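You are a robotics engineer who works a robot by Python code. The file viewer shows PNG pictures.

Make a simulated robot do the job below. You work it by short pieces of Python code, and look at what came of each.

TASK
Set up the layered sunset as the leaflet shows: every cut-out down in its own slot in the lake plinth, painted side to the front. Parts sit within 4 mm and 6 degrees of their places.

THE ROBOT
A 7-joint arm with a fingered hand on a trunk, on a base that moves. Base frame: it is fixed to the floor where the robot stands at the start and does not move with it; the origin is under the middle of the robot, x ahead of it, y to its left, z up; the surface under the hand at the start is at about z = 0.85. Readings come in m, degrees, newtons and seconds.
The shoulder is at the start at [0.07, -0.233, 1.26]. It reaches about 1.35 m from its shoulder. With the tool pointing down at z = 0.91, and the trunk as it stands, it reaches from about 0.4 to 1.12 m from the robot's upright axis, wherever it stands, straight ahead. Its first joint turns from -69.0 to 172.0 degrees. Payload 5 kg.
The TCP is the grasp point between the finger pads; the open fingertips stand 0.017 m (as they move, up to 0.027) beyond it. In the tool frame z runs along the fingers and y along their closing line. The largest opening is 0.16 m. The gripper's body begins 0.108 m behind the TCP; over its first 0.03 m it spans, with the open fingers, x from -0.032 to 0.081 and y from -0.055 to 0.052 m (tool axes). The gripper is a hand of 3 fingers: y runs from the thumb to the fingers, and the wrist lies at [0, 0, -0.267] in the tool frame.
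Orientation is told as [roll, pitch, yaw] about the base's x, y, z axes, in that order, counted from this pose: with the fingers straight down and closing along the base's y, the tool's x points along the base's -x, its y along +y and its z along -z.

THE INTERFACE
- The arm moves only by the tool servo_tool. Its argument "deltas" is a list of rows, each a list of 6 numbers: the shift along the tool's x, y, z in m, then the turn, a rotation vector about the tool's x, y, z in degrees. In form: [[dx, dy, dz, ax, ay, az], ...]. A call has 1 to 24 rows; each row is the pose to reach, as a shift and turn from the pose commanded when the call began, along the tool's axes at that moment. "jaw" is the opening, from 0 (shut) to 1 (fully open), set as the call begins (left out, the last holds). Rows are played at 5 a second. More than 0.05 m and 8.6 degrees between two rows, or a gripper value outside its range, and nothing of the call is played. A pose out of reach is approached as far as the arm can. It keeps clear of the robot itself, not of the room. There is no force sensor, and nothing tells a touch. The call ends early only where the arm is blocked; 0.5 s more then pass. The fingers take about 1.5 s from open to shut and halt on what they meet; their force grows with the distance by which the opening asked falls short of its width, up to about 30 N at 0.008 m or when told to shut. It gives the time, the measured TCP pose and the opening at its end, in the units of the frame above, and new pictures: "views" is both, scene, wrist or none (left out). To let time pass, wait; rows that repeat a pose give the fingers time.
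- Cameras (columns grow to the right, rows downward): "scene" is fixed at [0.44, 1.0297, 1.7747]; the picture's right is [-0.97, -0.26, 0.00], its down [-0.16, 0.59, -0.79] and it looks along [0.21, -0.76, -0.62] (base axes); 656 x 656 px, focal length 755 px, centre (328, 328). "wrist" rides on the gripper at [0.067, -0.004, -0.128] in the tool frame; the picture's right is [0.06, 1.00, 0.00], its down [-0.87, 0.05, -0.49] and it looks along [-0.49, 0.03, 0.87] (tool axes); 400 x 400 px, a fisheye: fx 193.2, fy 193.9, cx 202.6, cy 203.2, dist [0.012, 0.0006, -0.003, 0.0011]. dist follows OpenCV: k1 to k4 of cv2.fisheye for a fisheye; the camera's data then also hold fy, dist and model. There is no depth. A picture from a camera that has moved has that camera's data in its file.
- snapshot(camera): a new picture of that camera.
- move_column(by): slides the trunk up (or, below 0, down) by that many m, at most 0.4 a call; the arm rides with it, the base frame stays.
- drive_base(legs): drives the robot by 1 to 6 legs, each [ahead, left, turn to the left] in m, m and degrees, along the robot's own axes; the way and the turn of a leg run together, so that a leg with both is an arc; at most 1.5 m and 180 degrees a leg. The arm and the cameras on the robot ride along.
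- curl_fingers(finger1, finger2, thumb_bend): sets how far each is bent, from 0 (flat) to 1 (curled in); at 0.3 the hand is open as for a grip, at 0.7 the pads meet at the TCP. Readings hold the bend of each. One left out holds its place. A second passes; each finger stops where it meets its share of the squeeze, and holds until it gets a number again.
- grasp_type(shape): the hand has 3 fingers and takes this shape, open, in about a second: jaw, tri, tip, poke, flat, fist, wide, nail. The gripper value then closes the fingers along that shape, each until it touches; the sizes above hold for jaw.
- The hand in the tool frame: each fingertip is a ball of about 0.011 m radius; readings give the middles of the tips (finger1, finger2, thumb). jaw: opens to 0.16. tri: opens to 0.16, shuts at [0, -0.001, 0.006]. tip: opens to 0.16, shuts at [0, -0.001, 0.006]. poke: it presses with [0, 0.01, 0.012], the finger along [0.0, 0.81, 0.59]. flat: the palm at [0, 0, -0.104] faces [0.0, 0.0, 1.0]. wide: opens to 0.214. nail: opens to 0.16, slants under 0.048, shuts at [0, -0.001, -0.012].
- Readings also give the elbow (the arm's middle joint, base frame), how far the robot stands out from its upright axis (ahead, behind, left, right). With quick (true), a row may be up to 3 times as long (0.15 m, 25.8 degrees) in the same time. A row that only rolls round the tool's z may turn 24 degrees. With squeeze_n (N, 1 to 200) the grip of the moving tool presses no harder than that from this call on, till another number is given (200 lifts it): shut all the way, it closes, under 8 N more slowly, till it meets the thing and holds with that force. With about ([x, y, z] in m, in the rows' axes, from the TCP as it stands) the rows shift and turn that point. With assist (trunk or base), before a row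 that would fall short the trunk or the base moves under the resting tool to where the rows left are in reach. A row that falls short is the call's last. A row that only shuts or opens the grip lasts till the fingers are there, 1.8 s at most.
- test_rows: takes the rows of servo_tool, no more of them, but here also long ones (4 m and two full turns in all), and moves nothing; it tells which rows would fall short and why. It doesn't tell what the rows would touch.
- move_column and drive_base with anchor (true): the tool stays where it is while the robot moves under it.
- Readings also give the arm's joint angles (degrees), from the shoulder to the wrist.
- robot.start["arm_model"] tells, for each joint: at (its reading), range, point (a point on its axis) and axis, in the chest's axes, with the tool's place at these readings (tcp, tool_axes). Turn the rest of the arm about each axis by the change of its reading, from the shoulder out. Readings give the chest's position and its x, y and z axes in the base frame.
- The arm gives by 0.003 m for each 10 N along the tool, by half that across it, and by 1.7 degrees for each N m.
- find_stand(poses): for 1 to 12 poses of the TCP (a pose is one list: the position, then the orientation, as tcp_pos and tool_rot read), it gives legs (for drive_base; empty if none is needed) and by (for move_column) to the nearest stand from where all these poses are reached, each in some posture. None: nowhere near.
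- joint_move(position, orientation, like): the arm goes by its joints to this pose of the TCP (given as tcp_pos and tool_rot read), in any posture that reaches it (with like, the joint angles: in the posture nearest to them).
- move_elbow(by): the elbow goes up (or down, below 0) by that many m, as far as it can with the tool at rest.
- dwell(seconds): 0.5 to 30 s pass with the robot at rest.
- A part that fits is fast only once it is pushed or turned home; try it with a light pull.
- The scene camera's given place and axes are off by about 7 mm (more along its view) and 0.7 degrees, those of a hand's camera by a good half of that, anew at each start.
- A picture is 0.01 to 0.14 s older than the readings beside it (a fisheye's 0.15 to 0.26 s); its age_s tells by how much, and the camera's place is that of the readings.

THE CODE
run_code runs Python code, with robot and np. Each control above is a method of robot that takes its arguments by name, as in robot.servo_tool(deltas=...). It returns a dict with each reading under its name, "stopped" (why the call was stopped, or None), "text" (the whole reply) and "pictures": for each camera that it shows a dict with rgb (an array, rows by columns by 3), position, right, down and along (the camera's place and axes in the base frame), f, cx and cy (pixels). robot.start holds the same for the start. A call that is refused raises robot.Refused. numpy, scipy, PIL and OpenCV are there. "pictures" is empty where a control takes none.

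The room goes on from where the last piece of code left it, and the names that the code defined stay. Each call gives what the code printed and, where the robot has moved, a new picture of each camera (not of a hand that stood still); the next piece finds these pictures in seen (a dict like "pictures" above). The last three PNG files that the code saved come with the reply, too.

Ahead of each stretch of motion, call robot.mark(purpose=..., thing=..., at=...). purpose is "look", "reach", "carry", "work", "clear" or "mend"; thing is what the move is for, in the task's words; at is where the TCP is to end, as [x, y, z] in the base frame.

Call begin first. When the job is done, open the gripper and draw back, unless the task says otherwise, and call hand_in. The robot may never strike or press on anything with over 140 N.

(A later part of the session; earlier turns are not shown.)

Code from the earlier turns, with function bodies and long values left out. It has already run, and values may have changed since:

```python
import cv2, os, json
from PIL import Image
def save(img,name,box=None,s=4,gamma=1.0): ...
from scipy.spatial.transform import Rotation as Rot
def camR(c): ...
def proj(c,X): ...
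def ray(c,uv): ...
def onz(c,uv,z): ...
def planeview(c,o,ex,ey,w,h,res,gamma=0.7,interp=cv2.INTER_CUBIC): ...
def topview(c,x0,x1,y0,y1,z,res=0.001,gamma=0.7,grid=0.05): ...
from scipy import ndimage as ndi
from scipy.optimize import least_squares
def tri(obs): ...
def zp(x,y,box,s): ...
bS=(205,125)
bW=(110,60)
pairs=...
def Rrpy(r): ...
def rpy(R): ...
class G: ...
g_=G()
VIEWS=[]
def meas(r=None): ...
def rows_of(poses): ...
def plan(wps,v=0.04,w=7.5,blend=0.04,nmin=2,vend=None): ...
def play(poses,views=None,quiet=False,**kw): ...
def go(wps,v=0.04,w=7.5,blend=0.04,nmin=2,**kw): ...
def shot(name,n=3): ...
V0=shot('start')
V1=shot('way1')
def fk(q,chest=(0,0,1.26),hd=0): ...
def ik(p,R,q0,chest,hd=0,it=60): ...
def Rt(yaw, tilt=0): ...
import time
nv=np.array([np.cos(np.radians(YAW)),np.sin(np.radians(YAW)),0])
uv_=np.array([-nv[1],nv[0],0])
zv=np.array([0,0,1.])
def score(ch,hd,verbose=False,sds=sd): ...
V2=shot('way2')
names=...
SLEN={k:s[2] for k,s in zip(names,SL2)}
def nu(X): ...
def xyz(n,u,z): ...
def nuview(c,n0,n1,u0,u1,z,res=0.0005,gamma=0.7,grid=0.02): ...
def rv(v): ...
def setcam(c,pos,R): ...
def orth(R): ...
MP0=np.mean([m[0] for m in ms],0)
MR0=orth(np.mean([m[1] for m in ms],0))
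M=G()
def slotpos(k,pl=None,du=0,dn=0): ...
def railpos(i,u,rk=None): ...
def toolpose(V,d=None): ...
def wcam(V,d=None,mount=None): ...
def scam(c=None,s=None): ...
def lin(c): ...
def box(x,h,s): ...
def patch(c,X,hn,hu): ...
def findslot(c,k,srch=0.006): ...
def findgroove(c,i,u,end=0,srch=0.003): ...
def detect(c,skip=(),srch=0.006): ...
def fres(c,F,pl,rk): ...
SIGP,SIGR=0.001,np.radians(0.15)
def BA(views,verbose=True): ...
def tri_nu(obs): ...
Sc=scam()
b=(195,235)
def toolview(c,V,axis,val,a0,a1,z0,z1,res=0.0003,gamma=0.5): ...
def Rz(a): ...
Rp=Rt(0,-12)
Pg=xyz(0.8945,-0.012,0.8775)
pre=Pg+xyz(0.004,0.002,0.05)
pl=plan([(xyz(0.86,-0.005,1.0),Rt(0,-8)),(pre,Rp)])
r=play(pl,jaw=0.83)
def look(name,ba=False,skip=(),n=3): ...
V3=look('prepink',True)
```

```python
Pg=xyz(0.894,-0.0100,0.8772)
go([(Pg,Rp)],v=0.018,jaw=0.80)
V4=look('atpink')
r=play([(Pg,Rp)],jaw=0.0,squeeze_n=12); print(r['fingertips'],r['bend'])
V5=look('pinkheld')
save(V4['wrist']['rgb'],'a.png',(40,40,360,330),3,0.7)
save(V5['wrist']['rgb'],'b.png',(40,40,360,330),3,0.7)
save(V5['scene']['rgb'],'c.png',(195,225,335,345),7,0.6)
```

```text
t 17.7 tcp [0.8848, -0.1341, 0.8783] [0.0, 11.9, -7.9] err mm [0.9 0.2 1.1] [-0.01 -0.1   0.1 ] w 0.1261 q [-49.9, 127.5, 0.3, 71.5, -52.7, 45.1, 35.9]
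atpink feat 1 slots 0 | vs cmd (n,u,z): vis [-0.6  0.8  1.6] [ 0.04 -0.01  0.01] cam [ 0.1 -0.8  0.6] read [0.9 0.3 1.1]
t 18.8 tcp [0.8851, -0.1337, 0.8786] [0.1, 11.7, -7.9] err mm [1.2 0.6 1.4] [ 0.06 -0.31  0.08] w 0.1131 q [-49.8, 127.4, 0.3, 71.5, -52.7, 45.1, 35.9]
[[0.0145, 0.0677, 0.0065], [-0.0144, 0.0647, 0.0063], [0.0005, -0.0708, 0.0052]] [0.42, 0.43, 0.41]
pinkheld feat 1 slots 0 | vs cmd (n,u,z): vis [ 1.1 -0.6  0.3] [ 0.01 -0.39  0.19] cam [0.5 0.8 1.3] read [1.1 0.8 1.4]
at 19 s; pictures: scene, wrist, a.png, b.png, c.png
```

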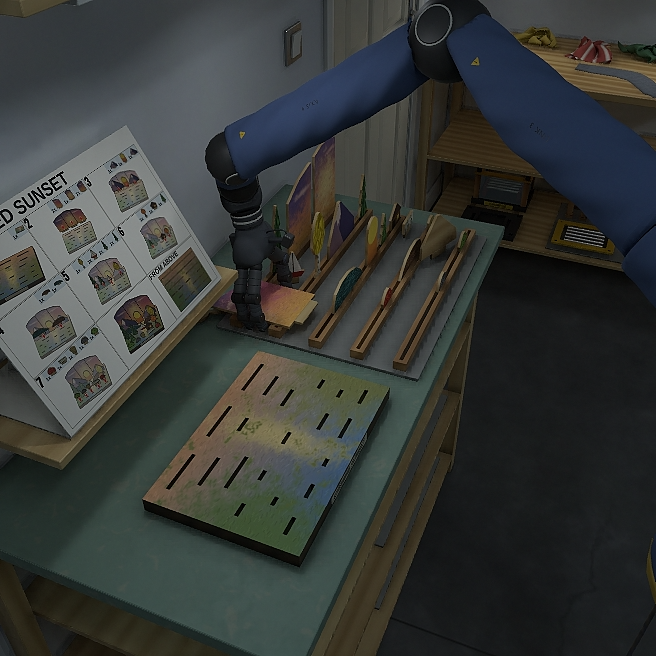

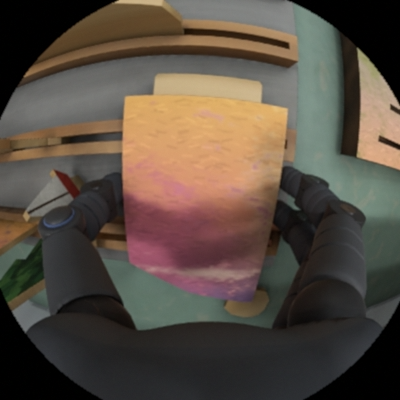

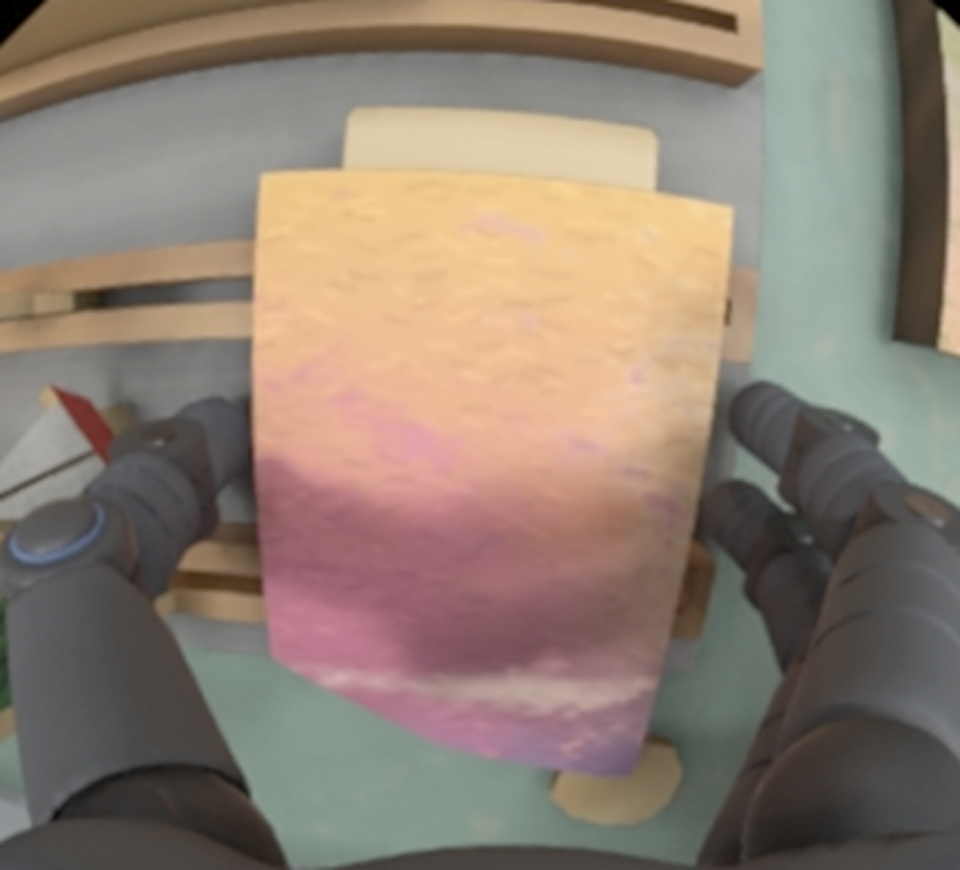

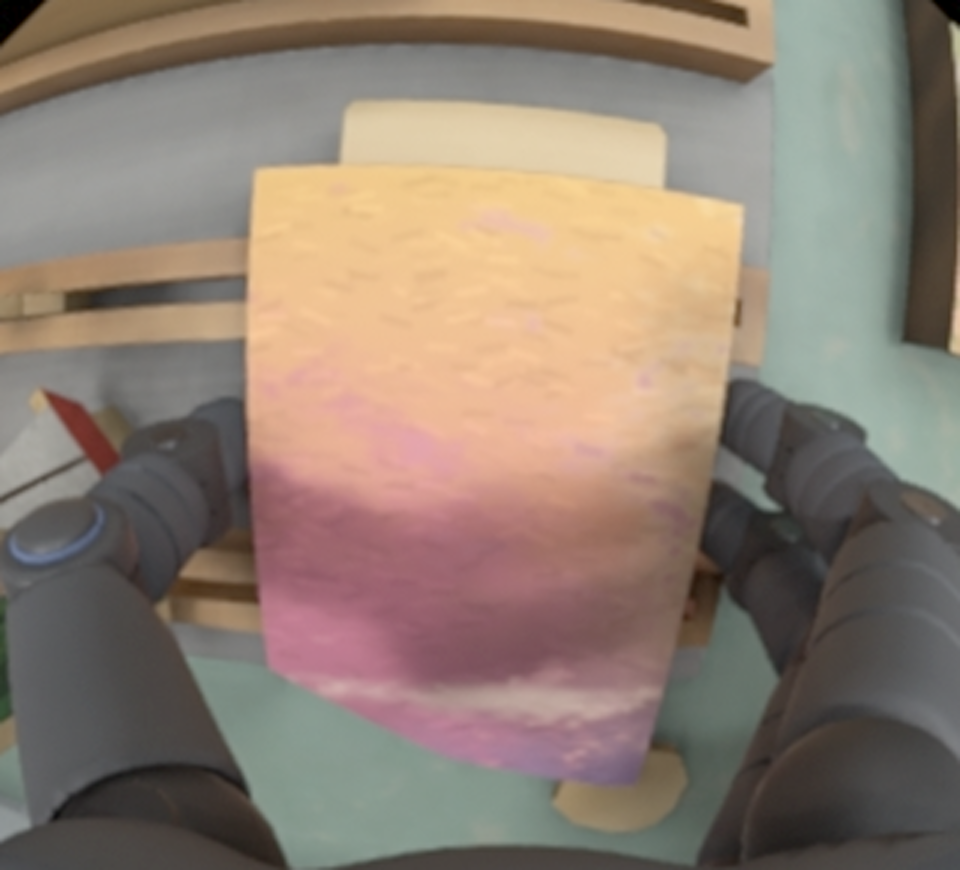

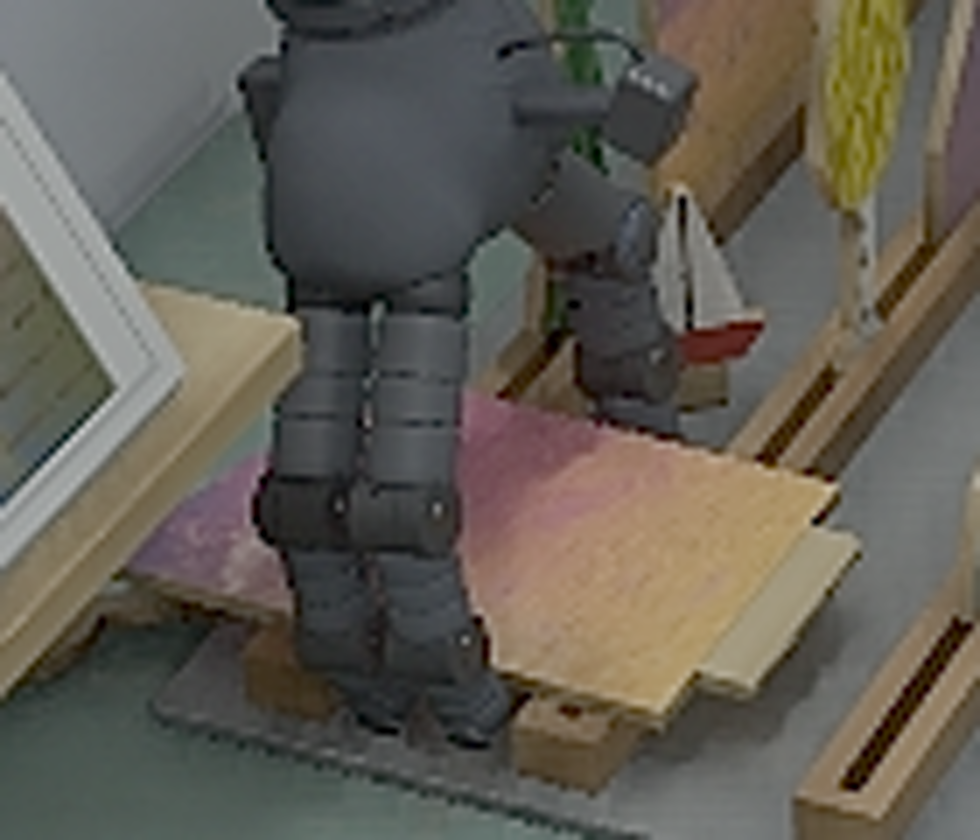

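```python
def shot(name,n=3):
    out={}; time.sleep(0.6)
    for cam in('wrist','scene'):
        rs=[robot.snapshot(camera=cam) for i in range(n)]
        c=dict(rs[-1]['pictures'][cam]); ims=[r['pictures'][cam]['rgb'].astype(float) for r in rs]; c['rgb']=np.mean(ims,0).round().astype(np.uint8)
        if cam=='wrist':
            dd=np.abs(cv2.blur(ims[0]-ims[-1],(3,3))).max()
            if dd>15: print('  (wrist frames differ by %.0f)'%dd)
        out[cam]=c
    r=g_.last
    out['p'],out['R']=meas(r); out['tips']=np.array(r['fingertips']); out['name']=name; out['r']={k:v for k,v in r.items() if k!='pictures'}
    VIEWS.append(out); return out
VIEWS.remove(V4) if False else None
V4['F']=[]
robot.mark(purpose='carry',thing='right sky panel',at=slotpos('skyR',None).tolist())
go([(Pg+xyz(0,0.002,0.065),Rp)],v=0.02)
V6=look('pinkup')
print(g_.last['fingertips'])
save(V6['wrist']['rgb'],'b.png',(40,40,360,330),3,0.7)
pl=plan([(xyz(.82,.02,1.02),Rt(0,20)),(xyz(.80,.12,1.02),Rt(0,60)),(xyz(.818,.201,0.985),Rt(0,78))],w=6)
print(len(pl),robot.test_rows(deltas=rows_of(pl))['text'])
```

```text
t 20.3 tcp [0.8837, -0.1331, 0.9444] [-0.1, 11.8, -7.9] err mm [-0.5 -0.8  2.2] [-0.12 -0.18  0.12] w 0.1099 q [-43.8, 129.5, -2.8, 72.5, -56.4, 47.7, 33.8]
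  (wrist frames differ by 24)
pinkup feat 6 slots 4 | vs cmd (n,u,z): vis [-0.3 -1.1  1.4] [-0.01 -0.26  0.12] cam [-0.3  0.1  1.4] read [-0.4 -0.8  2.2]
[[0.0151, 0.0668, 0.008], [-0.0155, 0.0626, 0.0062], [0.0002, -0.0701, 0.0047]]
17 every row is in reach
fingertips at the last pose, as now bent (base frame): [[0.85, 0.151, 0.97], [0.855, 0.148, 1.0], [0.833, 0.017, 0.985]]
at 20 s; pictures: scene, wrist, b.png
```

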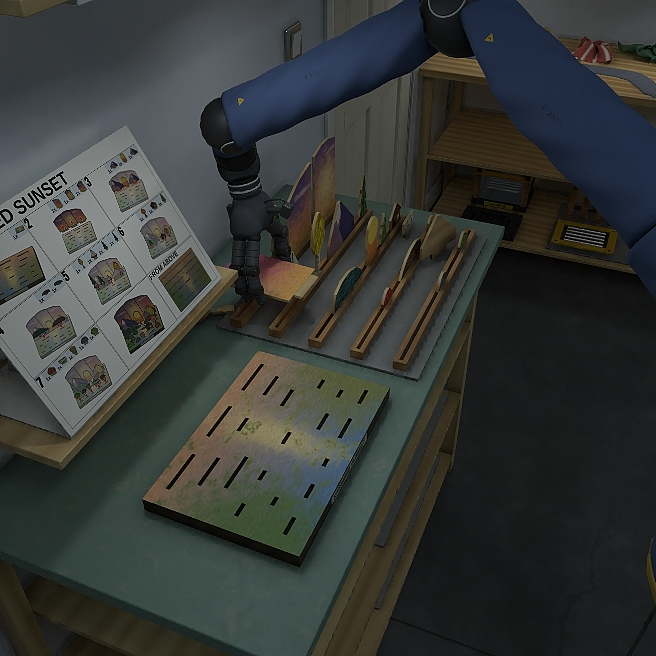

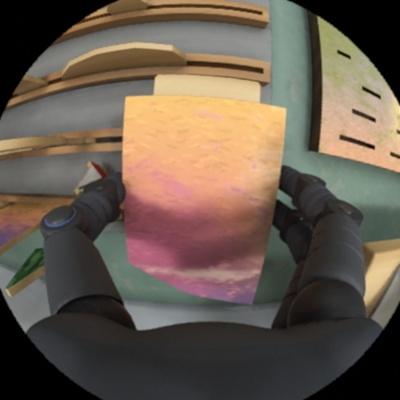

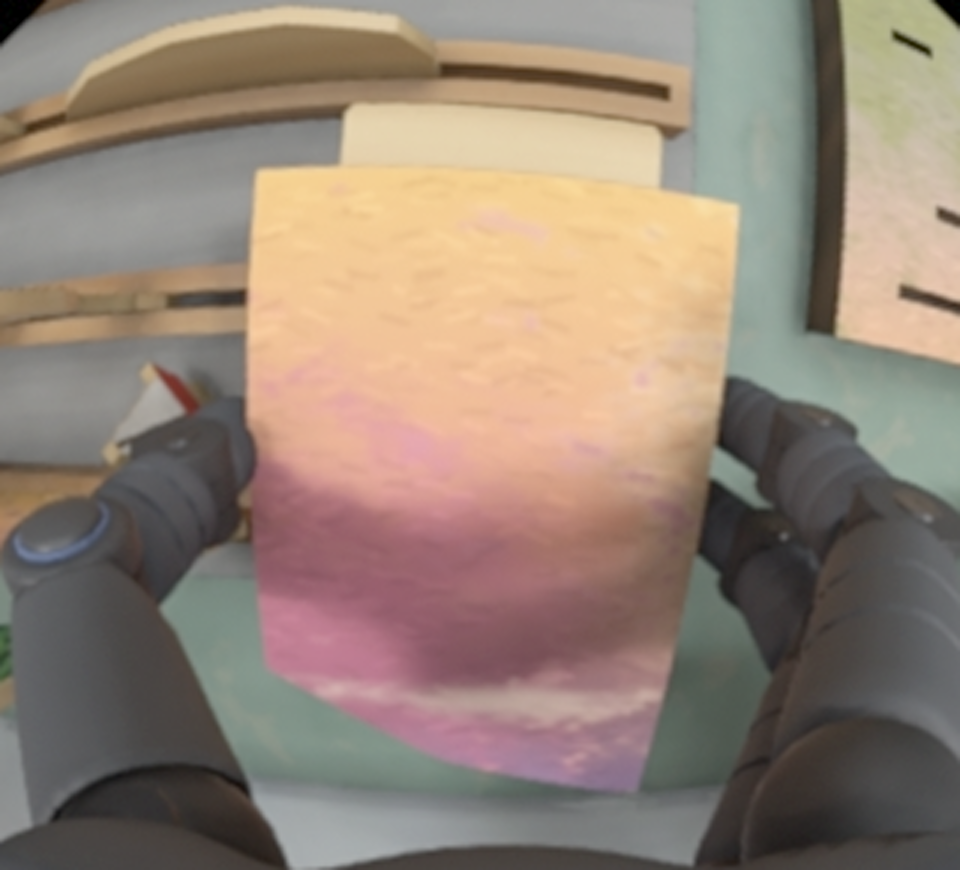

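```python
def shot(name,n=3):
    out={}; time.sleep(0.3)
    for cam in('wrist','scene'):
        ims=[]
        for i in range(14):
            c=dict(robot.snapshot(camera=cam)['pictures'][cam]); im=c['rgb'].astype(float)
            if ims and cam=='wrist' and np.abs(cv2.blur(ims[0]-im,(3,3))).max()>9: ims=[]
            ims.append(im)
            if len(ims)>=n+(cam=='wrist'): break
        if cam=='wrist' and i>n: print('  (frames: %d)'%(i+1))
        c['rgb']=np.mean(ims[-n:],0).round().astype(np.uint8); out[cam]=c
    r=g_.last
    out['p'],out['R']=meas(r); out['tips']=np.array(r['fingertips']); out['name']=name; out['r']={k:v for k,v in r.items() if k!='pictures'}
    VIEWS.append(out); return out
r=play(pl)
V7=look('pinkover')
print(g_.last['fingertips'])
save(V7['wrist']['rgb'],'a.png',None,3,0.7)
```

```text
t 24.4 tcp [0.8388, 0.0871, 0.9876] [0.0, -77.9, -7.9] err mm [0.8 1.9 2.6] [0.01 0.1  0.1 ] w 0.0949 q [15.2, 91.7, -56.7, 132.1, 53.5, -58.6, -29.4]
  (frames: 14)
pinkover feat 2 slots 1 | vs cmd (n,u,z): vis [-2.4  0.   1.7] [ 0.01  0.24 -0.04] cam [1.1 0.3 2.1] read [0.5 2.  2.6]
[[0.0155, 0.0581, 0.0066], [-0.0153, 0.0556, 0.0052], [0.0001, -0.064, 0.0046]]
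at 24 s; pictures: scene, wrist, a.png
```

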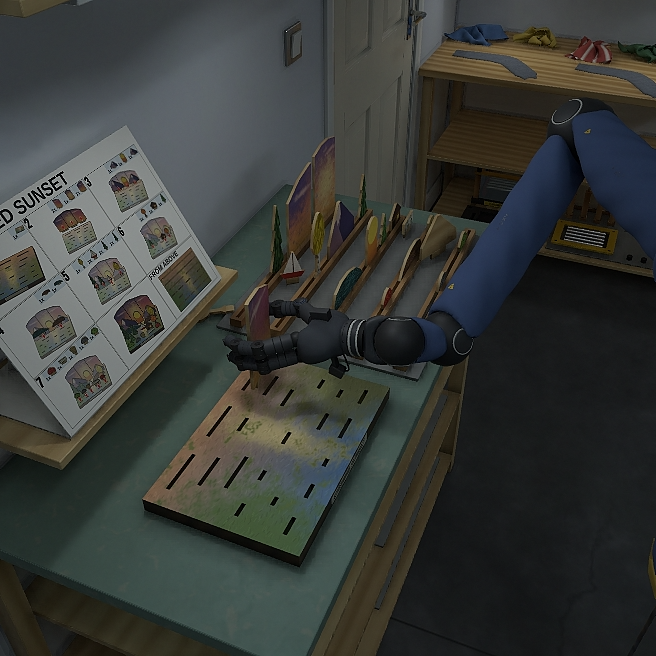

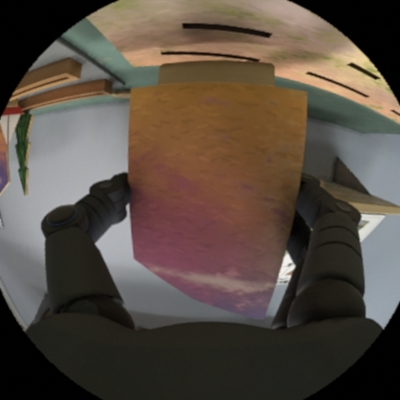

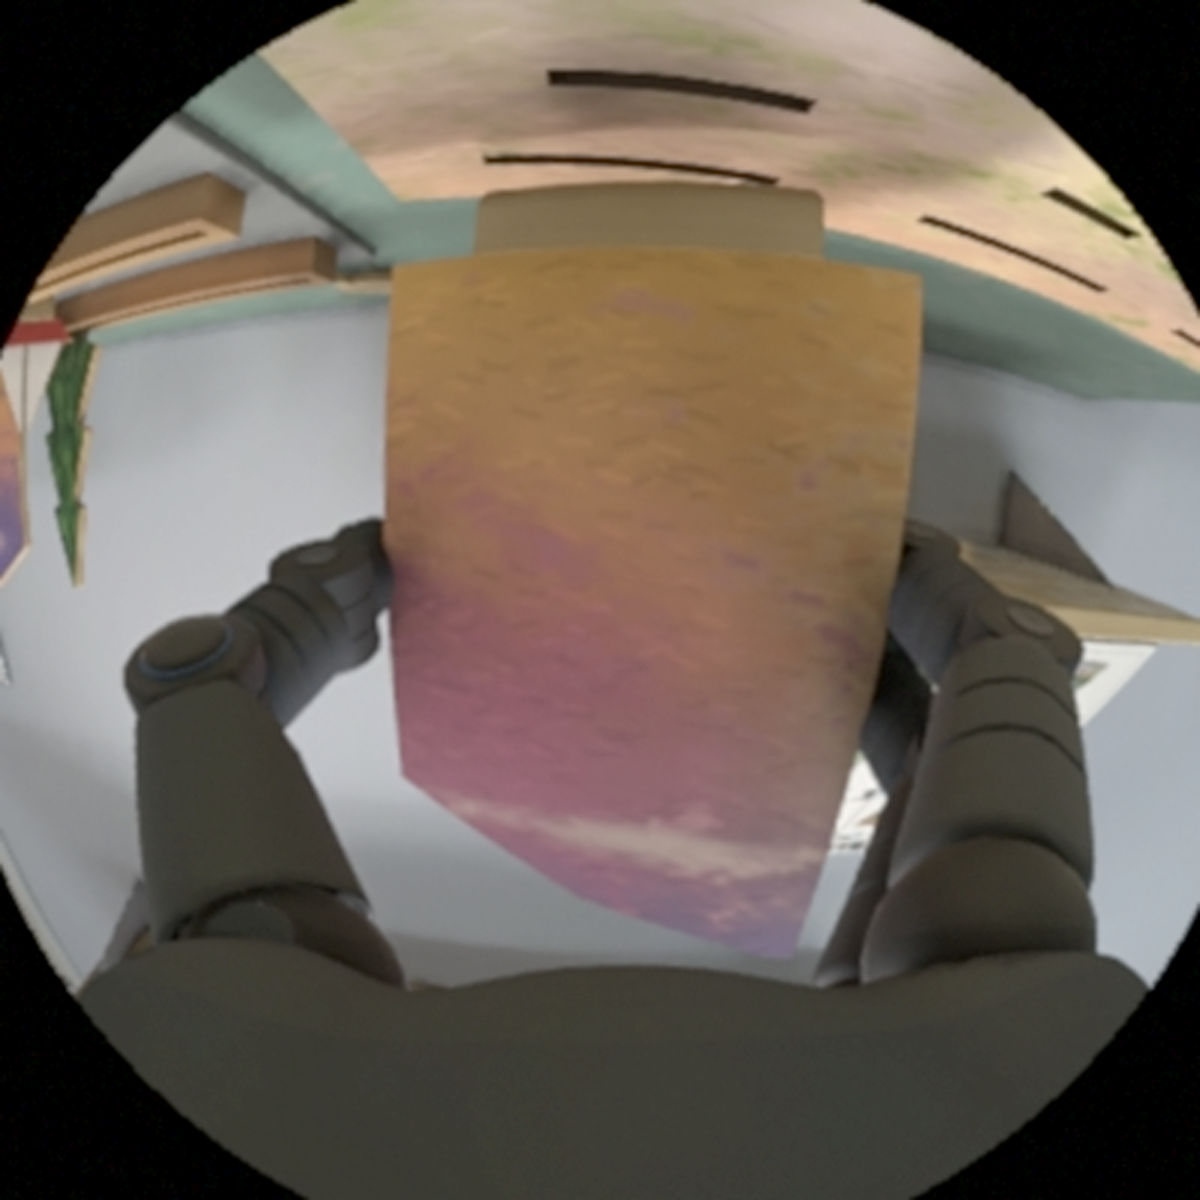

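```python
def samp(img,q):
    return np.stack([ndi.map_coordinates(img[...,k].astype(float),[q[...,1],q[...,0]],order=3,prefilter=False,mode='nearest') for k in range(3)],-1)
def edgepts(c,X,D,rng_=3.0,pol=0,thr=4,Nout=None):
    """X points, D tangents (3D). returns image points on the strongest edge, normals, ok. pol=+1: brighter toward Nout"""
    q=proj(c,X); t=proj(c,X+1e-4*D)-q; t/=np.linalg.norm(t,axis=1)[:,None]; n=np.stack([-t[:,1],t[:,0]],1)
    if Nout is not None: n*=np.sign(((proj(c,X+1e-4*Nout)-q)*n).sum(1))[:,None]
    s=np.arange(-rng_-1,rng_+1.01,0.25)
    I=np.mean([samp(c['rgb'],q[:,None]+s[None,:,None]*n[:,None]+o*t[:,None]) for o in(-1,0,1)],0)
    dI=np.gradient(I,0.25,axis=1)
    gm=np.linalg.norm(dI,axis=2)/1.732 if pol==0 else pol*dI.mean(2)
    gw=gm*np.exp(-(s/(rng_*1.5))**2/2); gw[:,:4]=-1;gw[:,-4:]=-1
    i=gw.argmax(1); r=np.arange(len(X)); a,b,cc=gm[r,i-1],gm[r,i],gm[r,i+1]
    off=s[i]+0.25*np.clip(0.5*(a-cc)/np.minimum(a-2*b+cc,-1e-6),-2,2)
    H=c['rgb'].shape[0]
    ok=(b>thr)&(i>4)&(i<len(s)-5)&(q.min(1)>3)&(q.max(1)<H-4)
    if c.get('model'): ok&=np.hypot(*(q-[c['cx'],c['cy']]).T)<222
    return q+off[:,None]*n,n,ok
def segs2pts(segs,step=0.003):
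    X=[];D=[]
    for a,b in segs:
        a=np.array(a,float);b=np.array(b,float);L=np.linalg.norm(b-a);m=max(1,int(L/step))
        for t in (np.arange(m)+.5)/m: X.append(a+(b-a)*t);D.append((b-a)/L)
    return np.array(X),np.array(D)
def overlay(c,segsets,box=None,s=4,gamma=0.7,pts=None):
    H=c['rgb'].shape[0]; box=box or(0,0,H,H)
    a=(255*(c['rgb'][box[1]:box[3],box[0]:box[2]]/255.)**gamma).astype(np.uint8); a=cv2.resize(a,None,fx=s,fy=s,interpolation=cv2.INTER_CUBIC)
    cols=[(0,255,255),(255,0,0),(0,255,0),(255,255,0)]
    for j,segs in enumerate(segsets):
        for p0,p1 in segs:
            q=proj(c,np.array(p0)+np.linspace(0,1,12)[:,None]*(np.array(p1)-np.array(p0))); q=(q-box[:2]+.5)*s-.5
            cv2.polylines(a,[(q*16).astype(np.int32)],False,cols[j%4],1,cv2.LINE_AA,4)
    if pts is not None:
        for q in pts: cv2.circle(a,tuple((((q-box[:2]+.5)*s-.5)*16).astype(int)),20,(255,0,255),-1,cv2.LINE_AA,4)
    return a
SW=0.0062
def slotsegs(k):
    L=SLEN[k]/2; c=[slotpos(k,None,a*L,b*SW/2) for a,b in((1,1),(-1,1),(-1,-1),(1,-1))]
    return [(c[i],c[(i+1)%4]) for i in range(4)]
# part frame: x = plate normal away from the viewer, y = left, z = up; origin = middle of the tab at the shoulder
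def Tm(p,R): T_=np.eye(4);T_[:3,:3]=R;T_[:3,3]=p;return T_
def ap(T_,X): return np.asarray(X)@T_[:3,:3].T+T_[:3,3]
def pert(T_,x): return Tm(T_[:3,3]+x[:3],rv(x[3:6])@T_[:3,:3])
NU=np.stack([nv,uv_,zv],1)
TH=0.0028
mm=lambda y,z,x=-TH:np.array([x,y*1e-3,z*1e-3])
pinkS=[(mm(59.3,0),mm(59.3,55)),(mm(59.3,100),mm(59.3,178)),(mm(-60.2,0),mm(-60.2,55)),(mm(-60.2,85),mm(-60.2,136)),(mm(57,0),mm(-58,0)),(mm(38.2,-2),mm(38.2,-13)),(mm(-38.2,-2),mm(-38.2,-13))]
# at rest on the rails (V5)
Tp=Tm(xyz(0.822,-0.0103,0.8772),np.stack([-zv,uv_,nv],1))
c=wcam(V5)
Image.fromarray(overlay(c,[[(ap(Tp,a),ap(Tp,b)) for a,b in pinkS]],(60,40,340,330))).save('a.png')
V8=look('pinkover2')
print(np.abs(cv2.blur(V8['wrist']['rgb'].astype(float)-V7['wrist']['rgb'],(3,3))).max())
c=wcam(V8)
cor=np.array([mm(59.3,0),mm(-60.2,0),mm(-60.2,138.5),mm(59.3,180.5)]); px=np.array([(922,275),(392,267),(402,773),(795,958)]); px=(px+.5)/3-.5
T0=Tm(slotpos('skyR')+0.04*zv,NU)
s=least_squares(lambda x:(proj(c,ap(pert(T0,x),cor))-px).ravel(),np.zeros(6)); Tp=pert(T0,s.x); print(s.fun.round(1),nu(s.x[:3])*1e3,nu(np.degrees(s.x[3:])))
Image.fromarray(overlay(c,[[(ap(Tp,a),ap(Tp,b)) for a,b in pinkS],sum([slotsegs(k) for k in('skyR','skyM','mtnB','sun')],[])],(80,0,400,330))).save('b.png')
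Image.fromarray(overlay(scam(V8['scene']),[[(ap(Tp,a),ap(Tp,b)) for a,b in pinkS],sum([slotsegs(k) for k in('skyR','skyM','mtnB','sun')],[])],(205,275,335,415),7,0.6)).save('c.png')
```

```text
(frames: 14)
pinkover2 feat 1 slots 1 | vs cmd (n,u,z): vis [-0.5  1.5  1. ] [-0.03  0.2   0.07] cam [1.1 0.3 2.1] read [0.5 2.  2.6]
11.0
[-0.2 -0.8  0.7 -0.4  1.   1.6 -1.6 -0.3] [-18.42130865   5.33570067  -9.26686389] [-0.40458927 -0.45761572 14.14613484]
at 24 s; pictures: a.png, b.png, c.png
```

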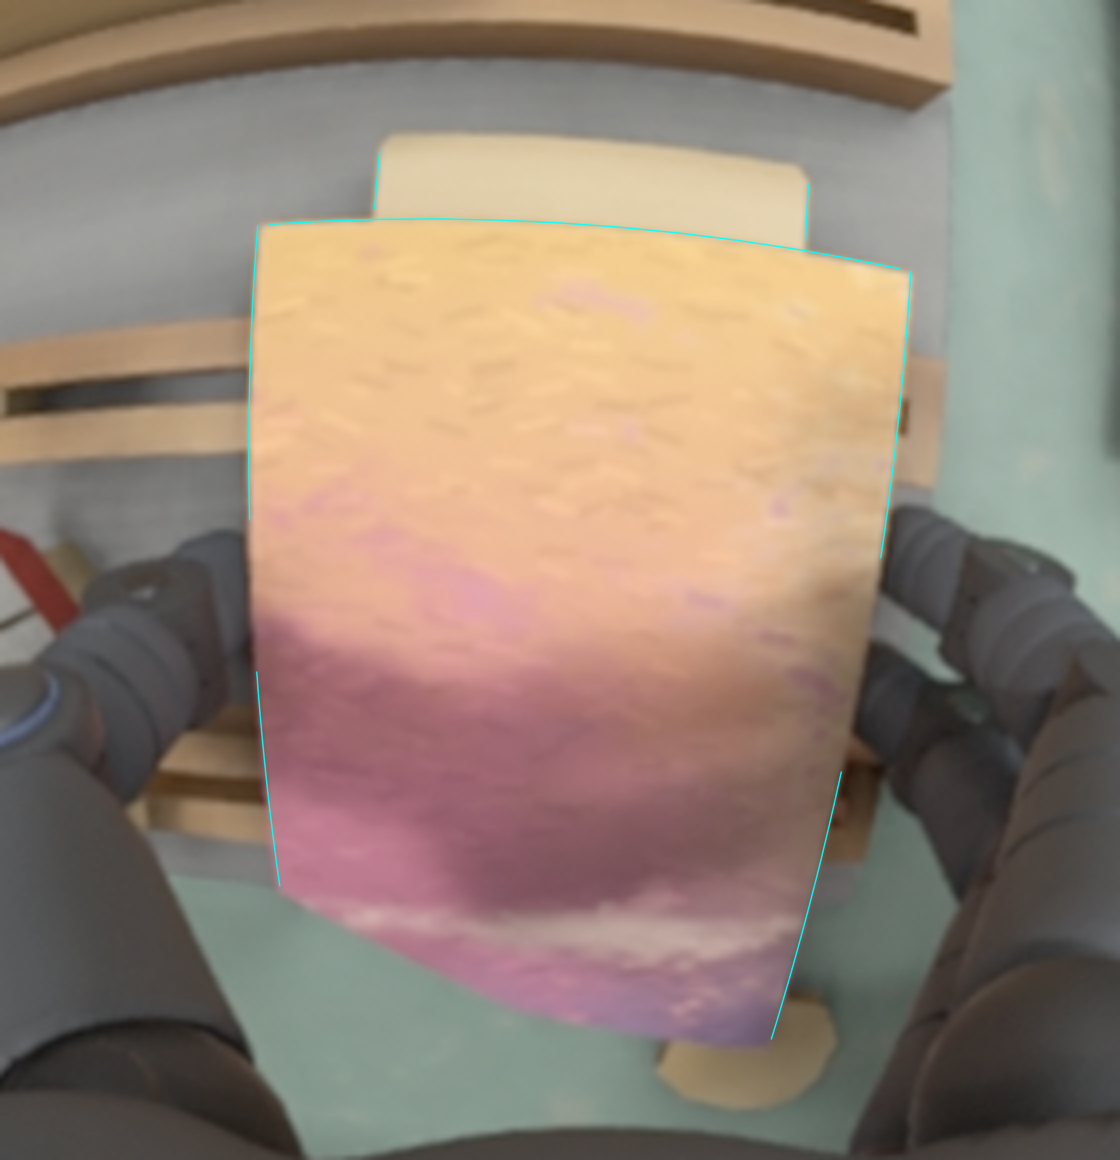

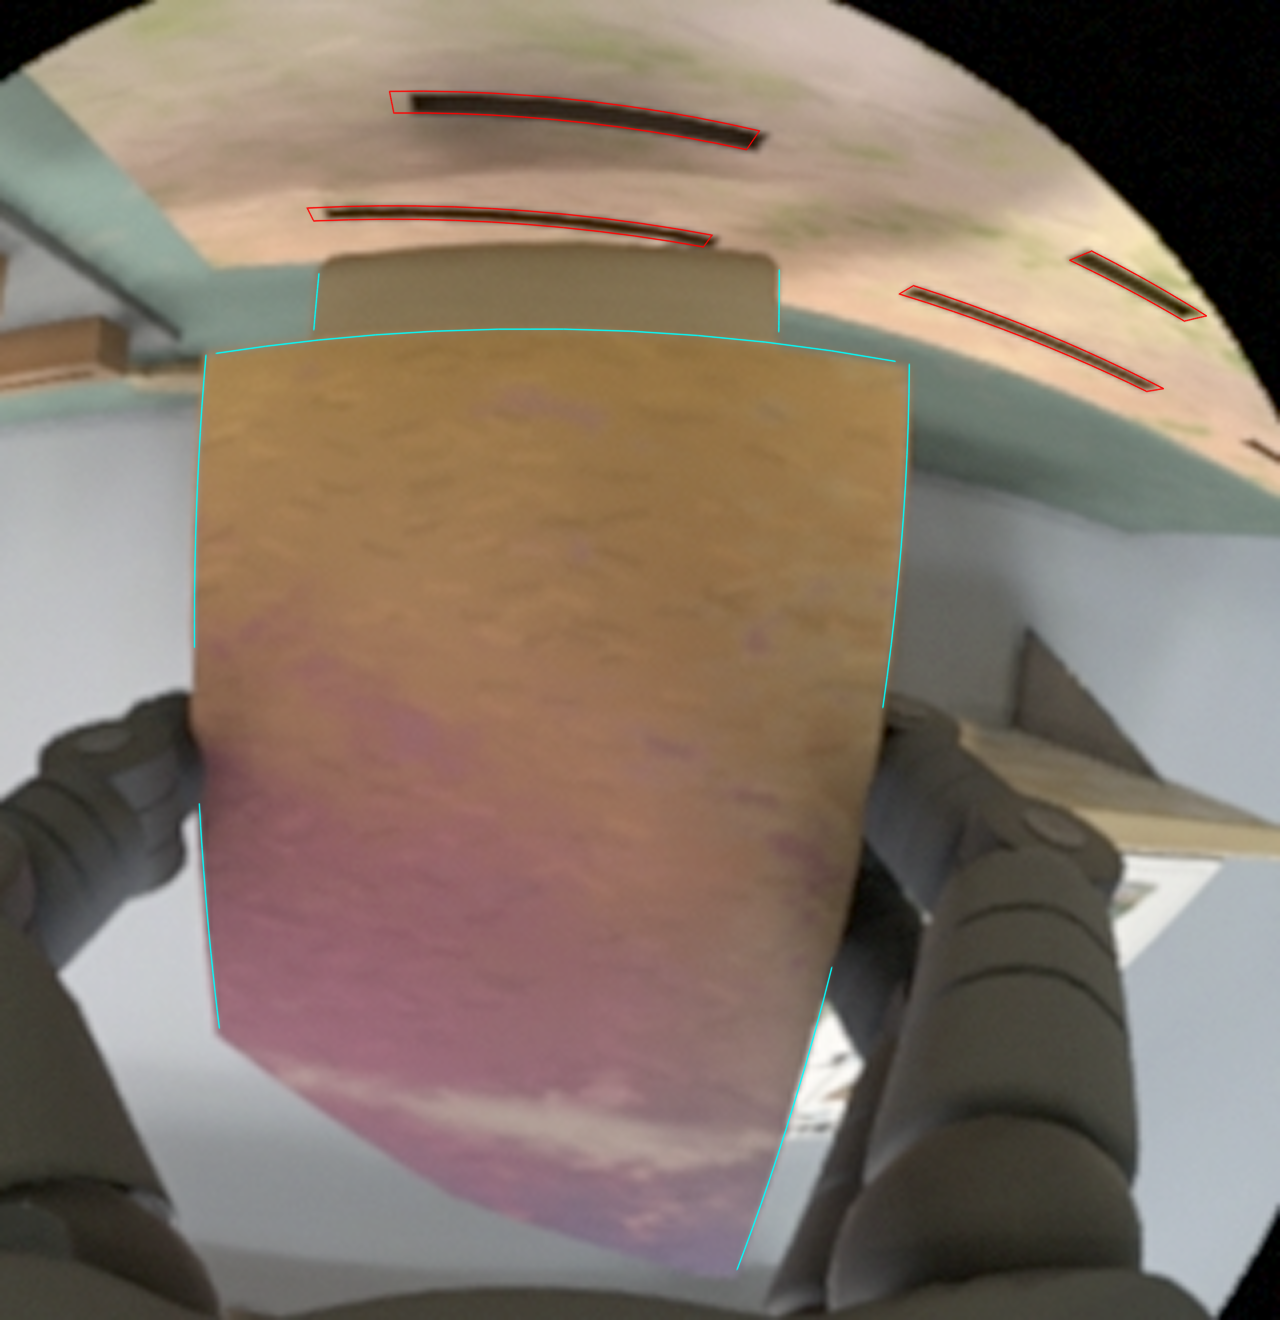

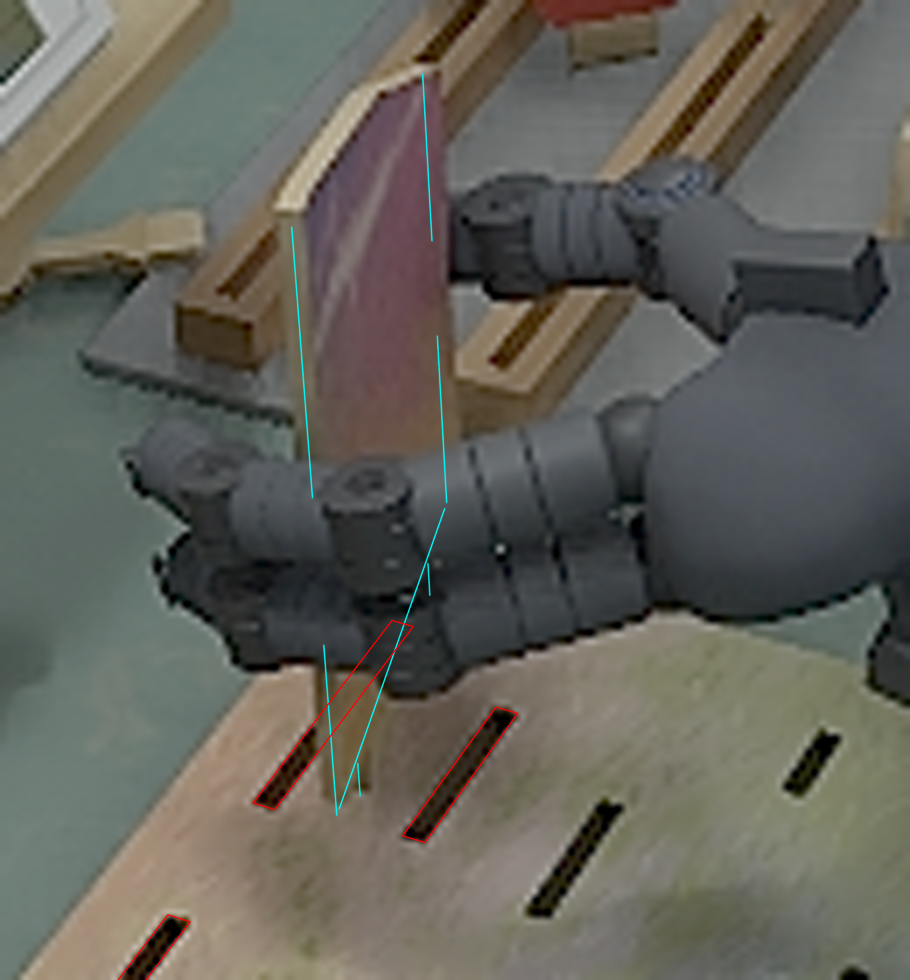

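```python
def linimg(c):
    if '_lin' not in c or c['_lin'][0] is not c['rgb']: c['_lin']=(c['rgb'],255*(c['rgb']/255.)**2.2)
    return c['_lin'][1]
def patch2(c,X,n0,n1,u0,u1):
    cs=np.array([X+a*nv+b*uv_ for a in(n0,(n0+n1)/2,n1) for b in(u0,(u0+u1)/2,u1)]); q=proj(c,cs); H,W=c['rgb'].shape[:2]
    if q.min()<2 or q.max()>W-3: return None
    if c.get('model') and np.hypot(*(q-[c['cx'],c['cy']]).T).max()>222: return None
    xx,yy=np.meshgrid(np.arange(int(q[:,0].min())-1,int(q[:,0].max())+2),np.arange(int(q[:,1].min())-1,int(q[:,1].max())+2))
    Y=onz(c,np.stack([xx,yy],-1).astype(float),X[2])-X; a=Y@nv;b=Y@uv_; m=(a>n0)&(a<n1)&(b>u0)&(b<u1)
    if m.sum()<20: return None
    return a[m],b[m],linimg(c)[yy[m],xx[m]].mean(1),(np.hypot(*np.gradient(a))[m],np.hypot(*np.gradient(b))[m])
def fitslot(c,k,e,X):
    L=SLEN[k]; hl=L/2; ctr=-e*hl
    for it in range(3):
        hn=0.0095 if it==0 else 0.008
        u0,u1=(-hl-0.007,hl+0.007) if e==0 else sorted((-e*min(hl,0.014),e*0.007))
        o=patch2(c,X,-hn,hn,u0,u1)
        if o is None: return None
        a,b,I,mp=o; bg=np.percentile(I,75)+1e-3; I=I/bg
        def f(x): return (x[2]+x[5]*a*100+x[6]*b*100)*(1-x[3]*box(a-x[0]*1e-3,SW/2,x[4]*mp[0])*box(b-x[1]*1e-3-ctr,hl,x[4]*mp[1]))-I
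        s=least_squares(f,[0,0,1,0.9,0.9,0,0],max_nfev=25); x=s.x
        if np.hypot(x[0],x[1])>7: return None
        X=X+x[0]*1e-3*nv+x[1]*1e-3*uv_
        if np.hypot(x[0],x[1])<0.7: break
    rms=np.sqrt(np.mean(s.fun**2))/abs(x[2])
    if bg<5 or not(0.7<x[3]<1.2) or rms>(0.09 if c.get('model') else 0.2) or not 0.1<abs(x[4])<1.5 or abs(x[5])>0.35 or abs(x[6])>0.25: return None
    return proj(c,X)
def detect(c,skip=(),grooves=True):
    F=[]
    for k in names:
        if k in skip: continue
        X=slotpos(k); near=np.linalg.norm(X-c['position'])<0.24
        if near:
            for e in(1,-1):
                q=fitslot(c,k,e,slotpos(k,None,e*SLEN[k]/2))
                if q is not None: F.append(('s',(k,e),q))
        else:
            q=fitslot(c,k,0,X)
            if q is not None: F.append(('s',(k,0),q))
    if grooves:
      for i in range(5):
        for u in np.arange(0.025,-0.45,-0.025):
            q=findgroove(c,i,u)
            if q is not None: F.append(('g',(i,u),q))
        for e,j in((1,4),(-1,5)):
            q=findgroove(c,i,M.rack[j],e)
            if q is not None: F.append(('e',(i,j),q))
    return F
def fres(c,F,pl,rk):
    if not F: return np.zeros(0)
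    X=np.array([slotpos(k[0],pl,k[1]*SLEN[k[0]]/2) if t=='s' else railpos(k[0],rk[k[1]] if t=='e' else k[1],rk) for t,k,q in F]); Q=np.array([f[2] for f in F])
    p=proj(c,X); d=p-Q; tg=proj(c,X+1e-3*uv_)-p; tg/=np.linalg.norm(tg,axis=1)[:,None]
    t=np.array([f[0] for f in F]); cr=d[:,0]*tg[:,1]-d[:,1]*tg[:,0]; al=(d*tg).sum(1); en=np.array([f[0]=='s' and f[1][1]!=0 for f in F])
    return np.r_[cr/np.where(t=='s',0.12,0.35),(al/np.where(t=='s',np.where(en,0.3,0.15),0.5))[t!='g']]
def toolpose(V,d=None):
    d=V.get('d',np.zeros(6)) if d is None else d
    if 'prior' not in V:
        R=orth(camR(V['wrist']))@MR0.T; p=V['wrist']['position']-R@MP0
        p=(p+V['p'])/2
        if 'cmd' in V: p=(p+V['cmd'][0]+OFF)/2
        V['prior']=(p,orth(R+V['R']))
    p,R=V['prior']
    return p+d[:3],rv(d[3:])@R
OFF=np.array([0,0,0.0015])
def loc(V,skip=(),grooves=True):
    for it in range(2):
        V['F']=detect(wcam(V),skip,grooves)
        s=least_squares(lambda d:np.r_[d[:3]/SIGP,d[3:]/SIGR,fres(wcam(V,d),V['F'],M.pl,M.rack)],V.get('d',np.zeros(6)),loss='soft_l1',f_scale=1.5,x_scale=1e-3); V['d']=s.x
    V['cov']=np.linalg.pinv(s.jac.T@s.jac)
for V in VIEWS: V['d']=np.zeros(6)
M.SF=detect(scam())
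for V in VIEWS: loc(V)
GOOD=[V0,V1,V2,V3,V5,V6,V8]
BA(GOOD)
for V in VIEWS: loc(V)
BA(GOOD)
print([f[1] for f in V8['F']], fres(wcam(V8),V8['F'],M.pl,M.rack).round(1))
```

```text
mount [-1.13  0.95 -0.78][-0.32 -0.31 -0.07] +- [0.99 2.87 0.91][0.11 0.12 0.13]
scene [ 4.64 -5.69  3.73][ 0.08 -0.01  0.29]
pl [  9.62  -1.48   4.97 877.18  -1.4 ] [1.01 2.9  2.37 0.89 1.3 ]
rack [ 599.36   85.19   11.25  876.36   52.93 -450.35] rms 0.42
start 12 [-0.35  0.13 -0.09][-0.02  0.02 -0.03] 0.38
way1 15 [-1.24 -0.74 -0.46][-0.09 -0.06 -0.06] 0.36
way2 17 [0.26 1.37 0.68][ 0.01 -0.06 -0.03] 0.42
prepink 4 [ 0.28  0.5  -0.79][-0.03 -0.05 -0.01] 0.55
pinkheld 1 [ 0.26 -0.36 -0.34][-0.01 -0.02  0.01] 0.14
pinkup 6 [-0.32 -0.25  0.51][ 0.03 -0.03  0.03] 0.5
pinkover2 5 [-0.19 -0.72 -0.01][0.01 0.15 0.07] 0.66
mount [-1.12  0.97 -0.77][-0.32 -0.31 -0.07] +- [0.99 2.87 0.91][0.11 0.12 0.13]
scene [ 4.58 -5.8   3.73][ 0.08 -0.02  0.29]
pl [  9.62  -1.51   4.94 877.18  -1.51] [1.01 2.91 2.37 0.89 1.35]
rack [ 599.37   85.18   11.28  876.36   52.93 -450.32] rms 0.42
start 12 [-0.36  0.13 -0.12][-0.02  0.01 -0.03] 0.39
way1 14 [-1.23 -0.72 -0.51][-0.09 -0.07 -0.06] 0.36
way2 18 [0.26 1.41 0.7 ][ 0.   -0.06 -0.03] 0.42
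prepink 4 [ 0.28  0.5  -0.78][-0.03 -0.05 -0.01] 0.55
pinkheld 1 [ 0.25 -0.36 -0.34][-0.01 -0.02  0.01] 0.14
pinkup 6 [-0.32 -0.25  0.51][ 0.03 -0.03  0.03] 0.48
pinkover2 5 [-0.19 -0.74 -0.01][0.01 0.15 0.07] 0.66
[('skyM', 1), ('skyM', -1), ('skyR', -1), ('mtnB', 1), (4, 4)] [ 0.2  0.4  0.3 -0.7  0.4  0.2  1.4  0.1 -1.  -0.7]
at 24 s; pictures: none, as the robot has not moved
```

```python
def linc(c):
    d=dict(c); d['rgb']=linimg(c); return d
def fitedges(c,Tp,segs,rng_=3):
    out=[]
    for a,b in segs:
        X,D=segs2pts([(a,b)],0.002); q,n,ok=edgepts(linc(c),ap(Tp,X),D@Tp[:3,:3].T,rng_,thr=1.0)
        Ti=np.linalg.inv(Tp); o=ap(Ti,c['position']); d=ray(c,q[ok])@Tp[:3,:3]; Y=o+d*((a[0]-o[0])/d[:,:1])
        out.append(Y[:,1:]*1e3)
    return out
pinkS=[(mm(59.3,2),mm(59.3,55)),(mm(59.3,100),mm(59.3,176)),(mm(-60.2,2),mm(-60.2,55)),(mm(-60.2,85),mm(-60.2,134)),(mm(57,0),mm(42,0)),(mm(-42,0),mm(-58,0)),(mm(38.2,-2),mm(38.2,-12)),(mm(-38.2,-2),mm(-38.2,-12)),(mm(33,-16),mm(-33,-16)),(mm(-57,140),mm(-12,167.5)),(mm(-3,171),mm(56,180))]
Tl=Tm(xyz(0.8235,-0.0098,M.rack[3]+TH),np.stack([-zv,uv_,nv],1))
for V in(V3,V5):
    for Y,(a,b) in zip(fitedges(wcam(V),Tl,pinkS),pinkS):
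        if abs((a-b)[1])<1e-6: p=np.polyfit(Y[:,1],Y[:,0],1); print('y',np.polyval(p,[a[2]*1e3,b[2]*1e3]).round(2),len(Y),np.std(Y[:,0]-np.polyval(p,Y[:,1])).round(2))
        else: p=np.polyfit(Y[:,0],Y[:,1],1); print('z',np.polyval(p,[a[1]*1e3,b[1]*1e3]).round(2),len(Y),np.std(Y[:,1]-np.polyval(p,Y[:,0])).round(2))
    print()
```

```text
y [59.5  59.26] 26 0.1
y [58.79 58.24] 37 0.16
y [-59.4  -59.97] 26 0.11
y [-59.97 -60.69] 24 0.17
z [0.92 0.63] 7 0.11
z [ 0.15 -0.01] 8 0.08
y [38.29 38.22] 5 0.04
y [-38.08 -38.06] 5 0.05
z [-15.85 -16.25] 33 0.1
z [138.04 163.63] 26 0.28
z [168.17 181.89] 29 0.63

y [59.63 59.38] 26 0.07
y [59.05 58.67] 37 0.11
y [-59.06 -59.43] 26 0.1
y [-59.74 -60.13] 24 0.1
z [0.8 0.6] 7 0.06
z [0.17 0.12] 8 0.08
y [38.33 38.46] 5 0.05
y [-37.67 -37.49] 5 0.04
z [-15.81 -16.07] 33 0.07
z [137.93 163.15] 26 0.43
z [167.81 181.58] 29 0.33
at 24 s; pictures: none, as the robot has not moved
```

```python
pinkS=[(mm(59.5,2),mm(59.5,55)),(mm(59.5,100),mm(59.5,176)),(mm(-59.5,2),mm(-59.5,55)),(mm(-59.5,85),mm(-59.5,132)),(mm(57,0),mm(42,0)),(mm(-42,0),mm(-58,0)),(mm(38,-2),mm(38,-12)),(mm(-38,-2),mm(-38,-12)),(mm(-56.4,137.9),mm(-11.25,163.0))]
def fitpose(T0,obs,prior=(0.02,0.2),rngs=(4,2.5,2),verbose=True,step=0.003):
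    """obs: list of (cam,segs,sigma_px)"""
    x=np.zeros(6); pr=np.r_[[prior[0]]*3,[prior[1]]*3] if len(prior)==2 else np.array(prior)
    for rg in rngs:
        Tc=pert(T0,x); E=[]
        for c,segs,sg in obs:
            X,D=segs2pts(segs,step); q,n,ok=edgepts(linc(c),ap(Tc,X),D@Tc[:3,:3].T,rg if c.get('model') else min(rg,2),thr=0.7)
            E.append((c,X[ok],q[ok],n[ok],sg))
        def f(x):
            Tc=pert(T0,x); return np.concatenate([np.r_[nu(x[:3]),nu(x[3:])]/pr]+[((proj(c,ap(Tc,X))-q)*n).sum(1)/sg for c,X,q,n,sg in E])
        s=least_squares(f,x,loss='cauchy',f_scale=1.0,x_scale=1e-3); x=s.x
    sd_=np.sqrt(np.diag(np.linalg.pinv(s.jac.T@s.jac)))
    if verbose: print('fit n',[len(e[1]) for e in E],'med',np.median(abs(s.fun[6:])).round(2),'sd',(sd_[:3]*1e3).round(2),np.degrees(sd_[3:]).round(2))
    return pert(T0,x),E
def Tslot(k): return Tm(slotpos(k),rv(zv*M.pl[2])@NU)
def relslot(Tp,k):
    D=np.linalg.inv(Tslot(k))@Tp; return (D[:3,3]*1e3).round(2),Rot.from_matrix(D[:3,:3]).as_rotvec(degrees=True).round(2)
Tp=pert(T0,np.r_[xyz(-.0184,.0053,-.0093),xyz(0,0,np.radians(13))])
Tp,E=fitpose(Tp,[(wcam(V8),pinkS,0.3)],rngs=(5,3,2,2))
print(relslot(Tp,'skyR'))
def ws(Tp,segs): return [(ap(Tp,a),ap(Tp,b)) for a,b in segs]
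pinkB=[(mm(59.5,100,TH),mm(59.5,178,TH)),(mm(59.5,2,TH),mm(59.5,25,TH)),(mm(-59.5,95),mm(-59.5,132)),(mm(59.5,100),mm(59.5,176))]
Image.fromarray(overlay(wcam(V8),[ws(Tp,pinkS),sum([slotsegs(k) for k in('skyR','skyM','mtnB','sun')],[])],(80,0,400,330))).save('b.png')
Image.fromarray(overlay(scam(V8['scene']),[ws(Tp,pinkS+pinkB)],(205,275,335,415),7,0.6)).save('c.png')
```

```text
fit n [107] med 0.23 sd [0.14 0.09 0.09] [0.03 0.07 0.22]
(array([-20.81,   3.08,  32.27]), array([-0.32, -0.74, 12.75]))
at 24 s; pictures: b.png, c.png
```

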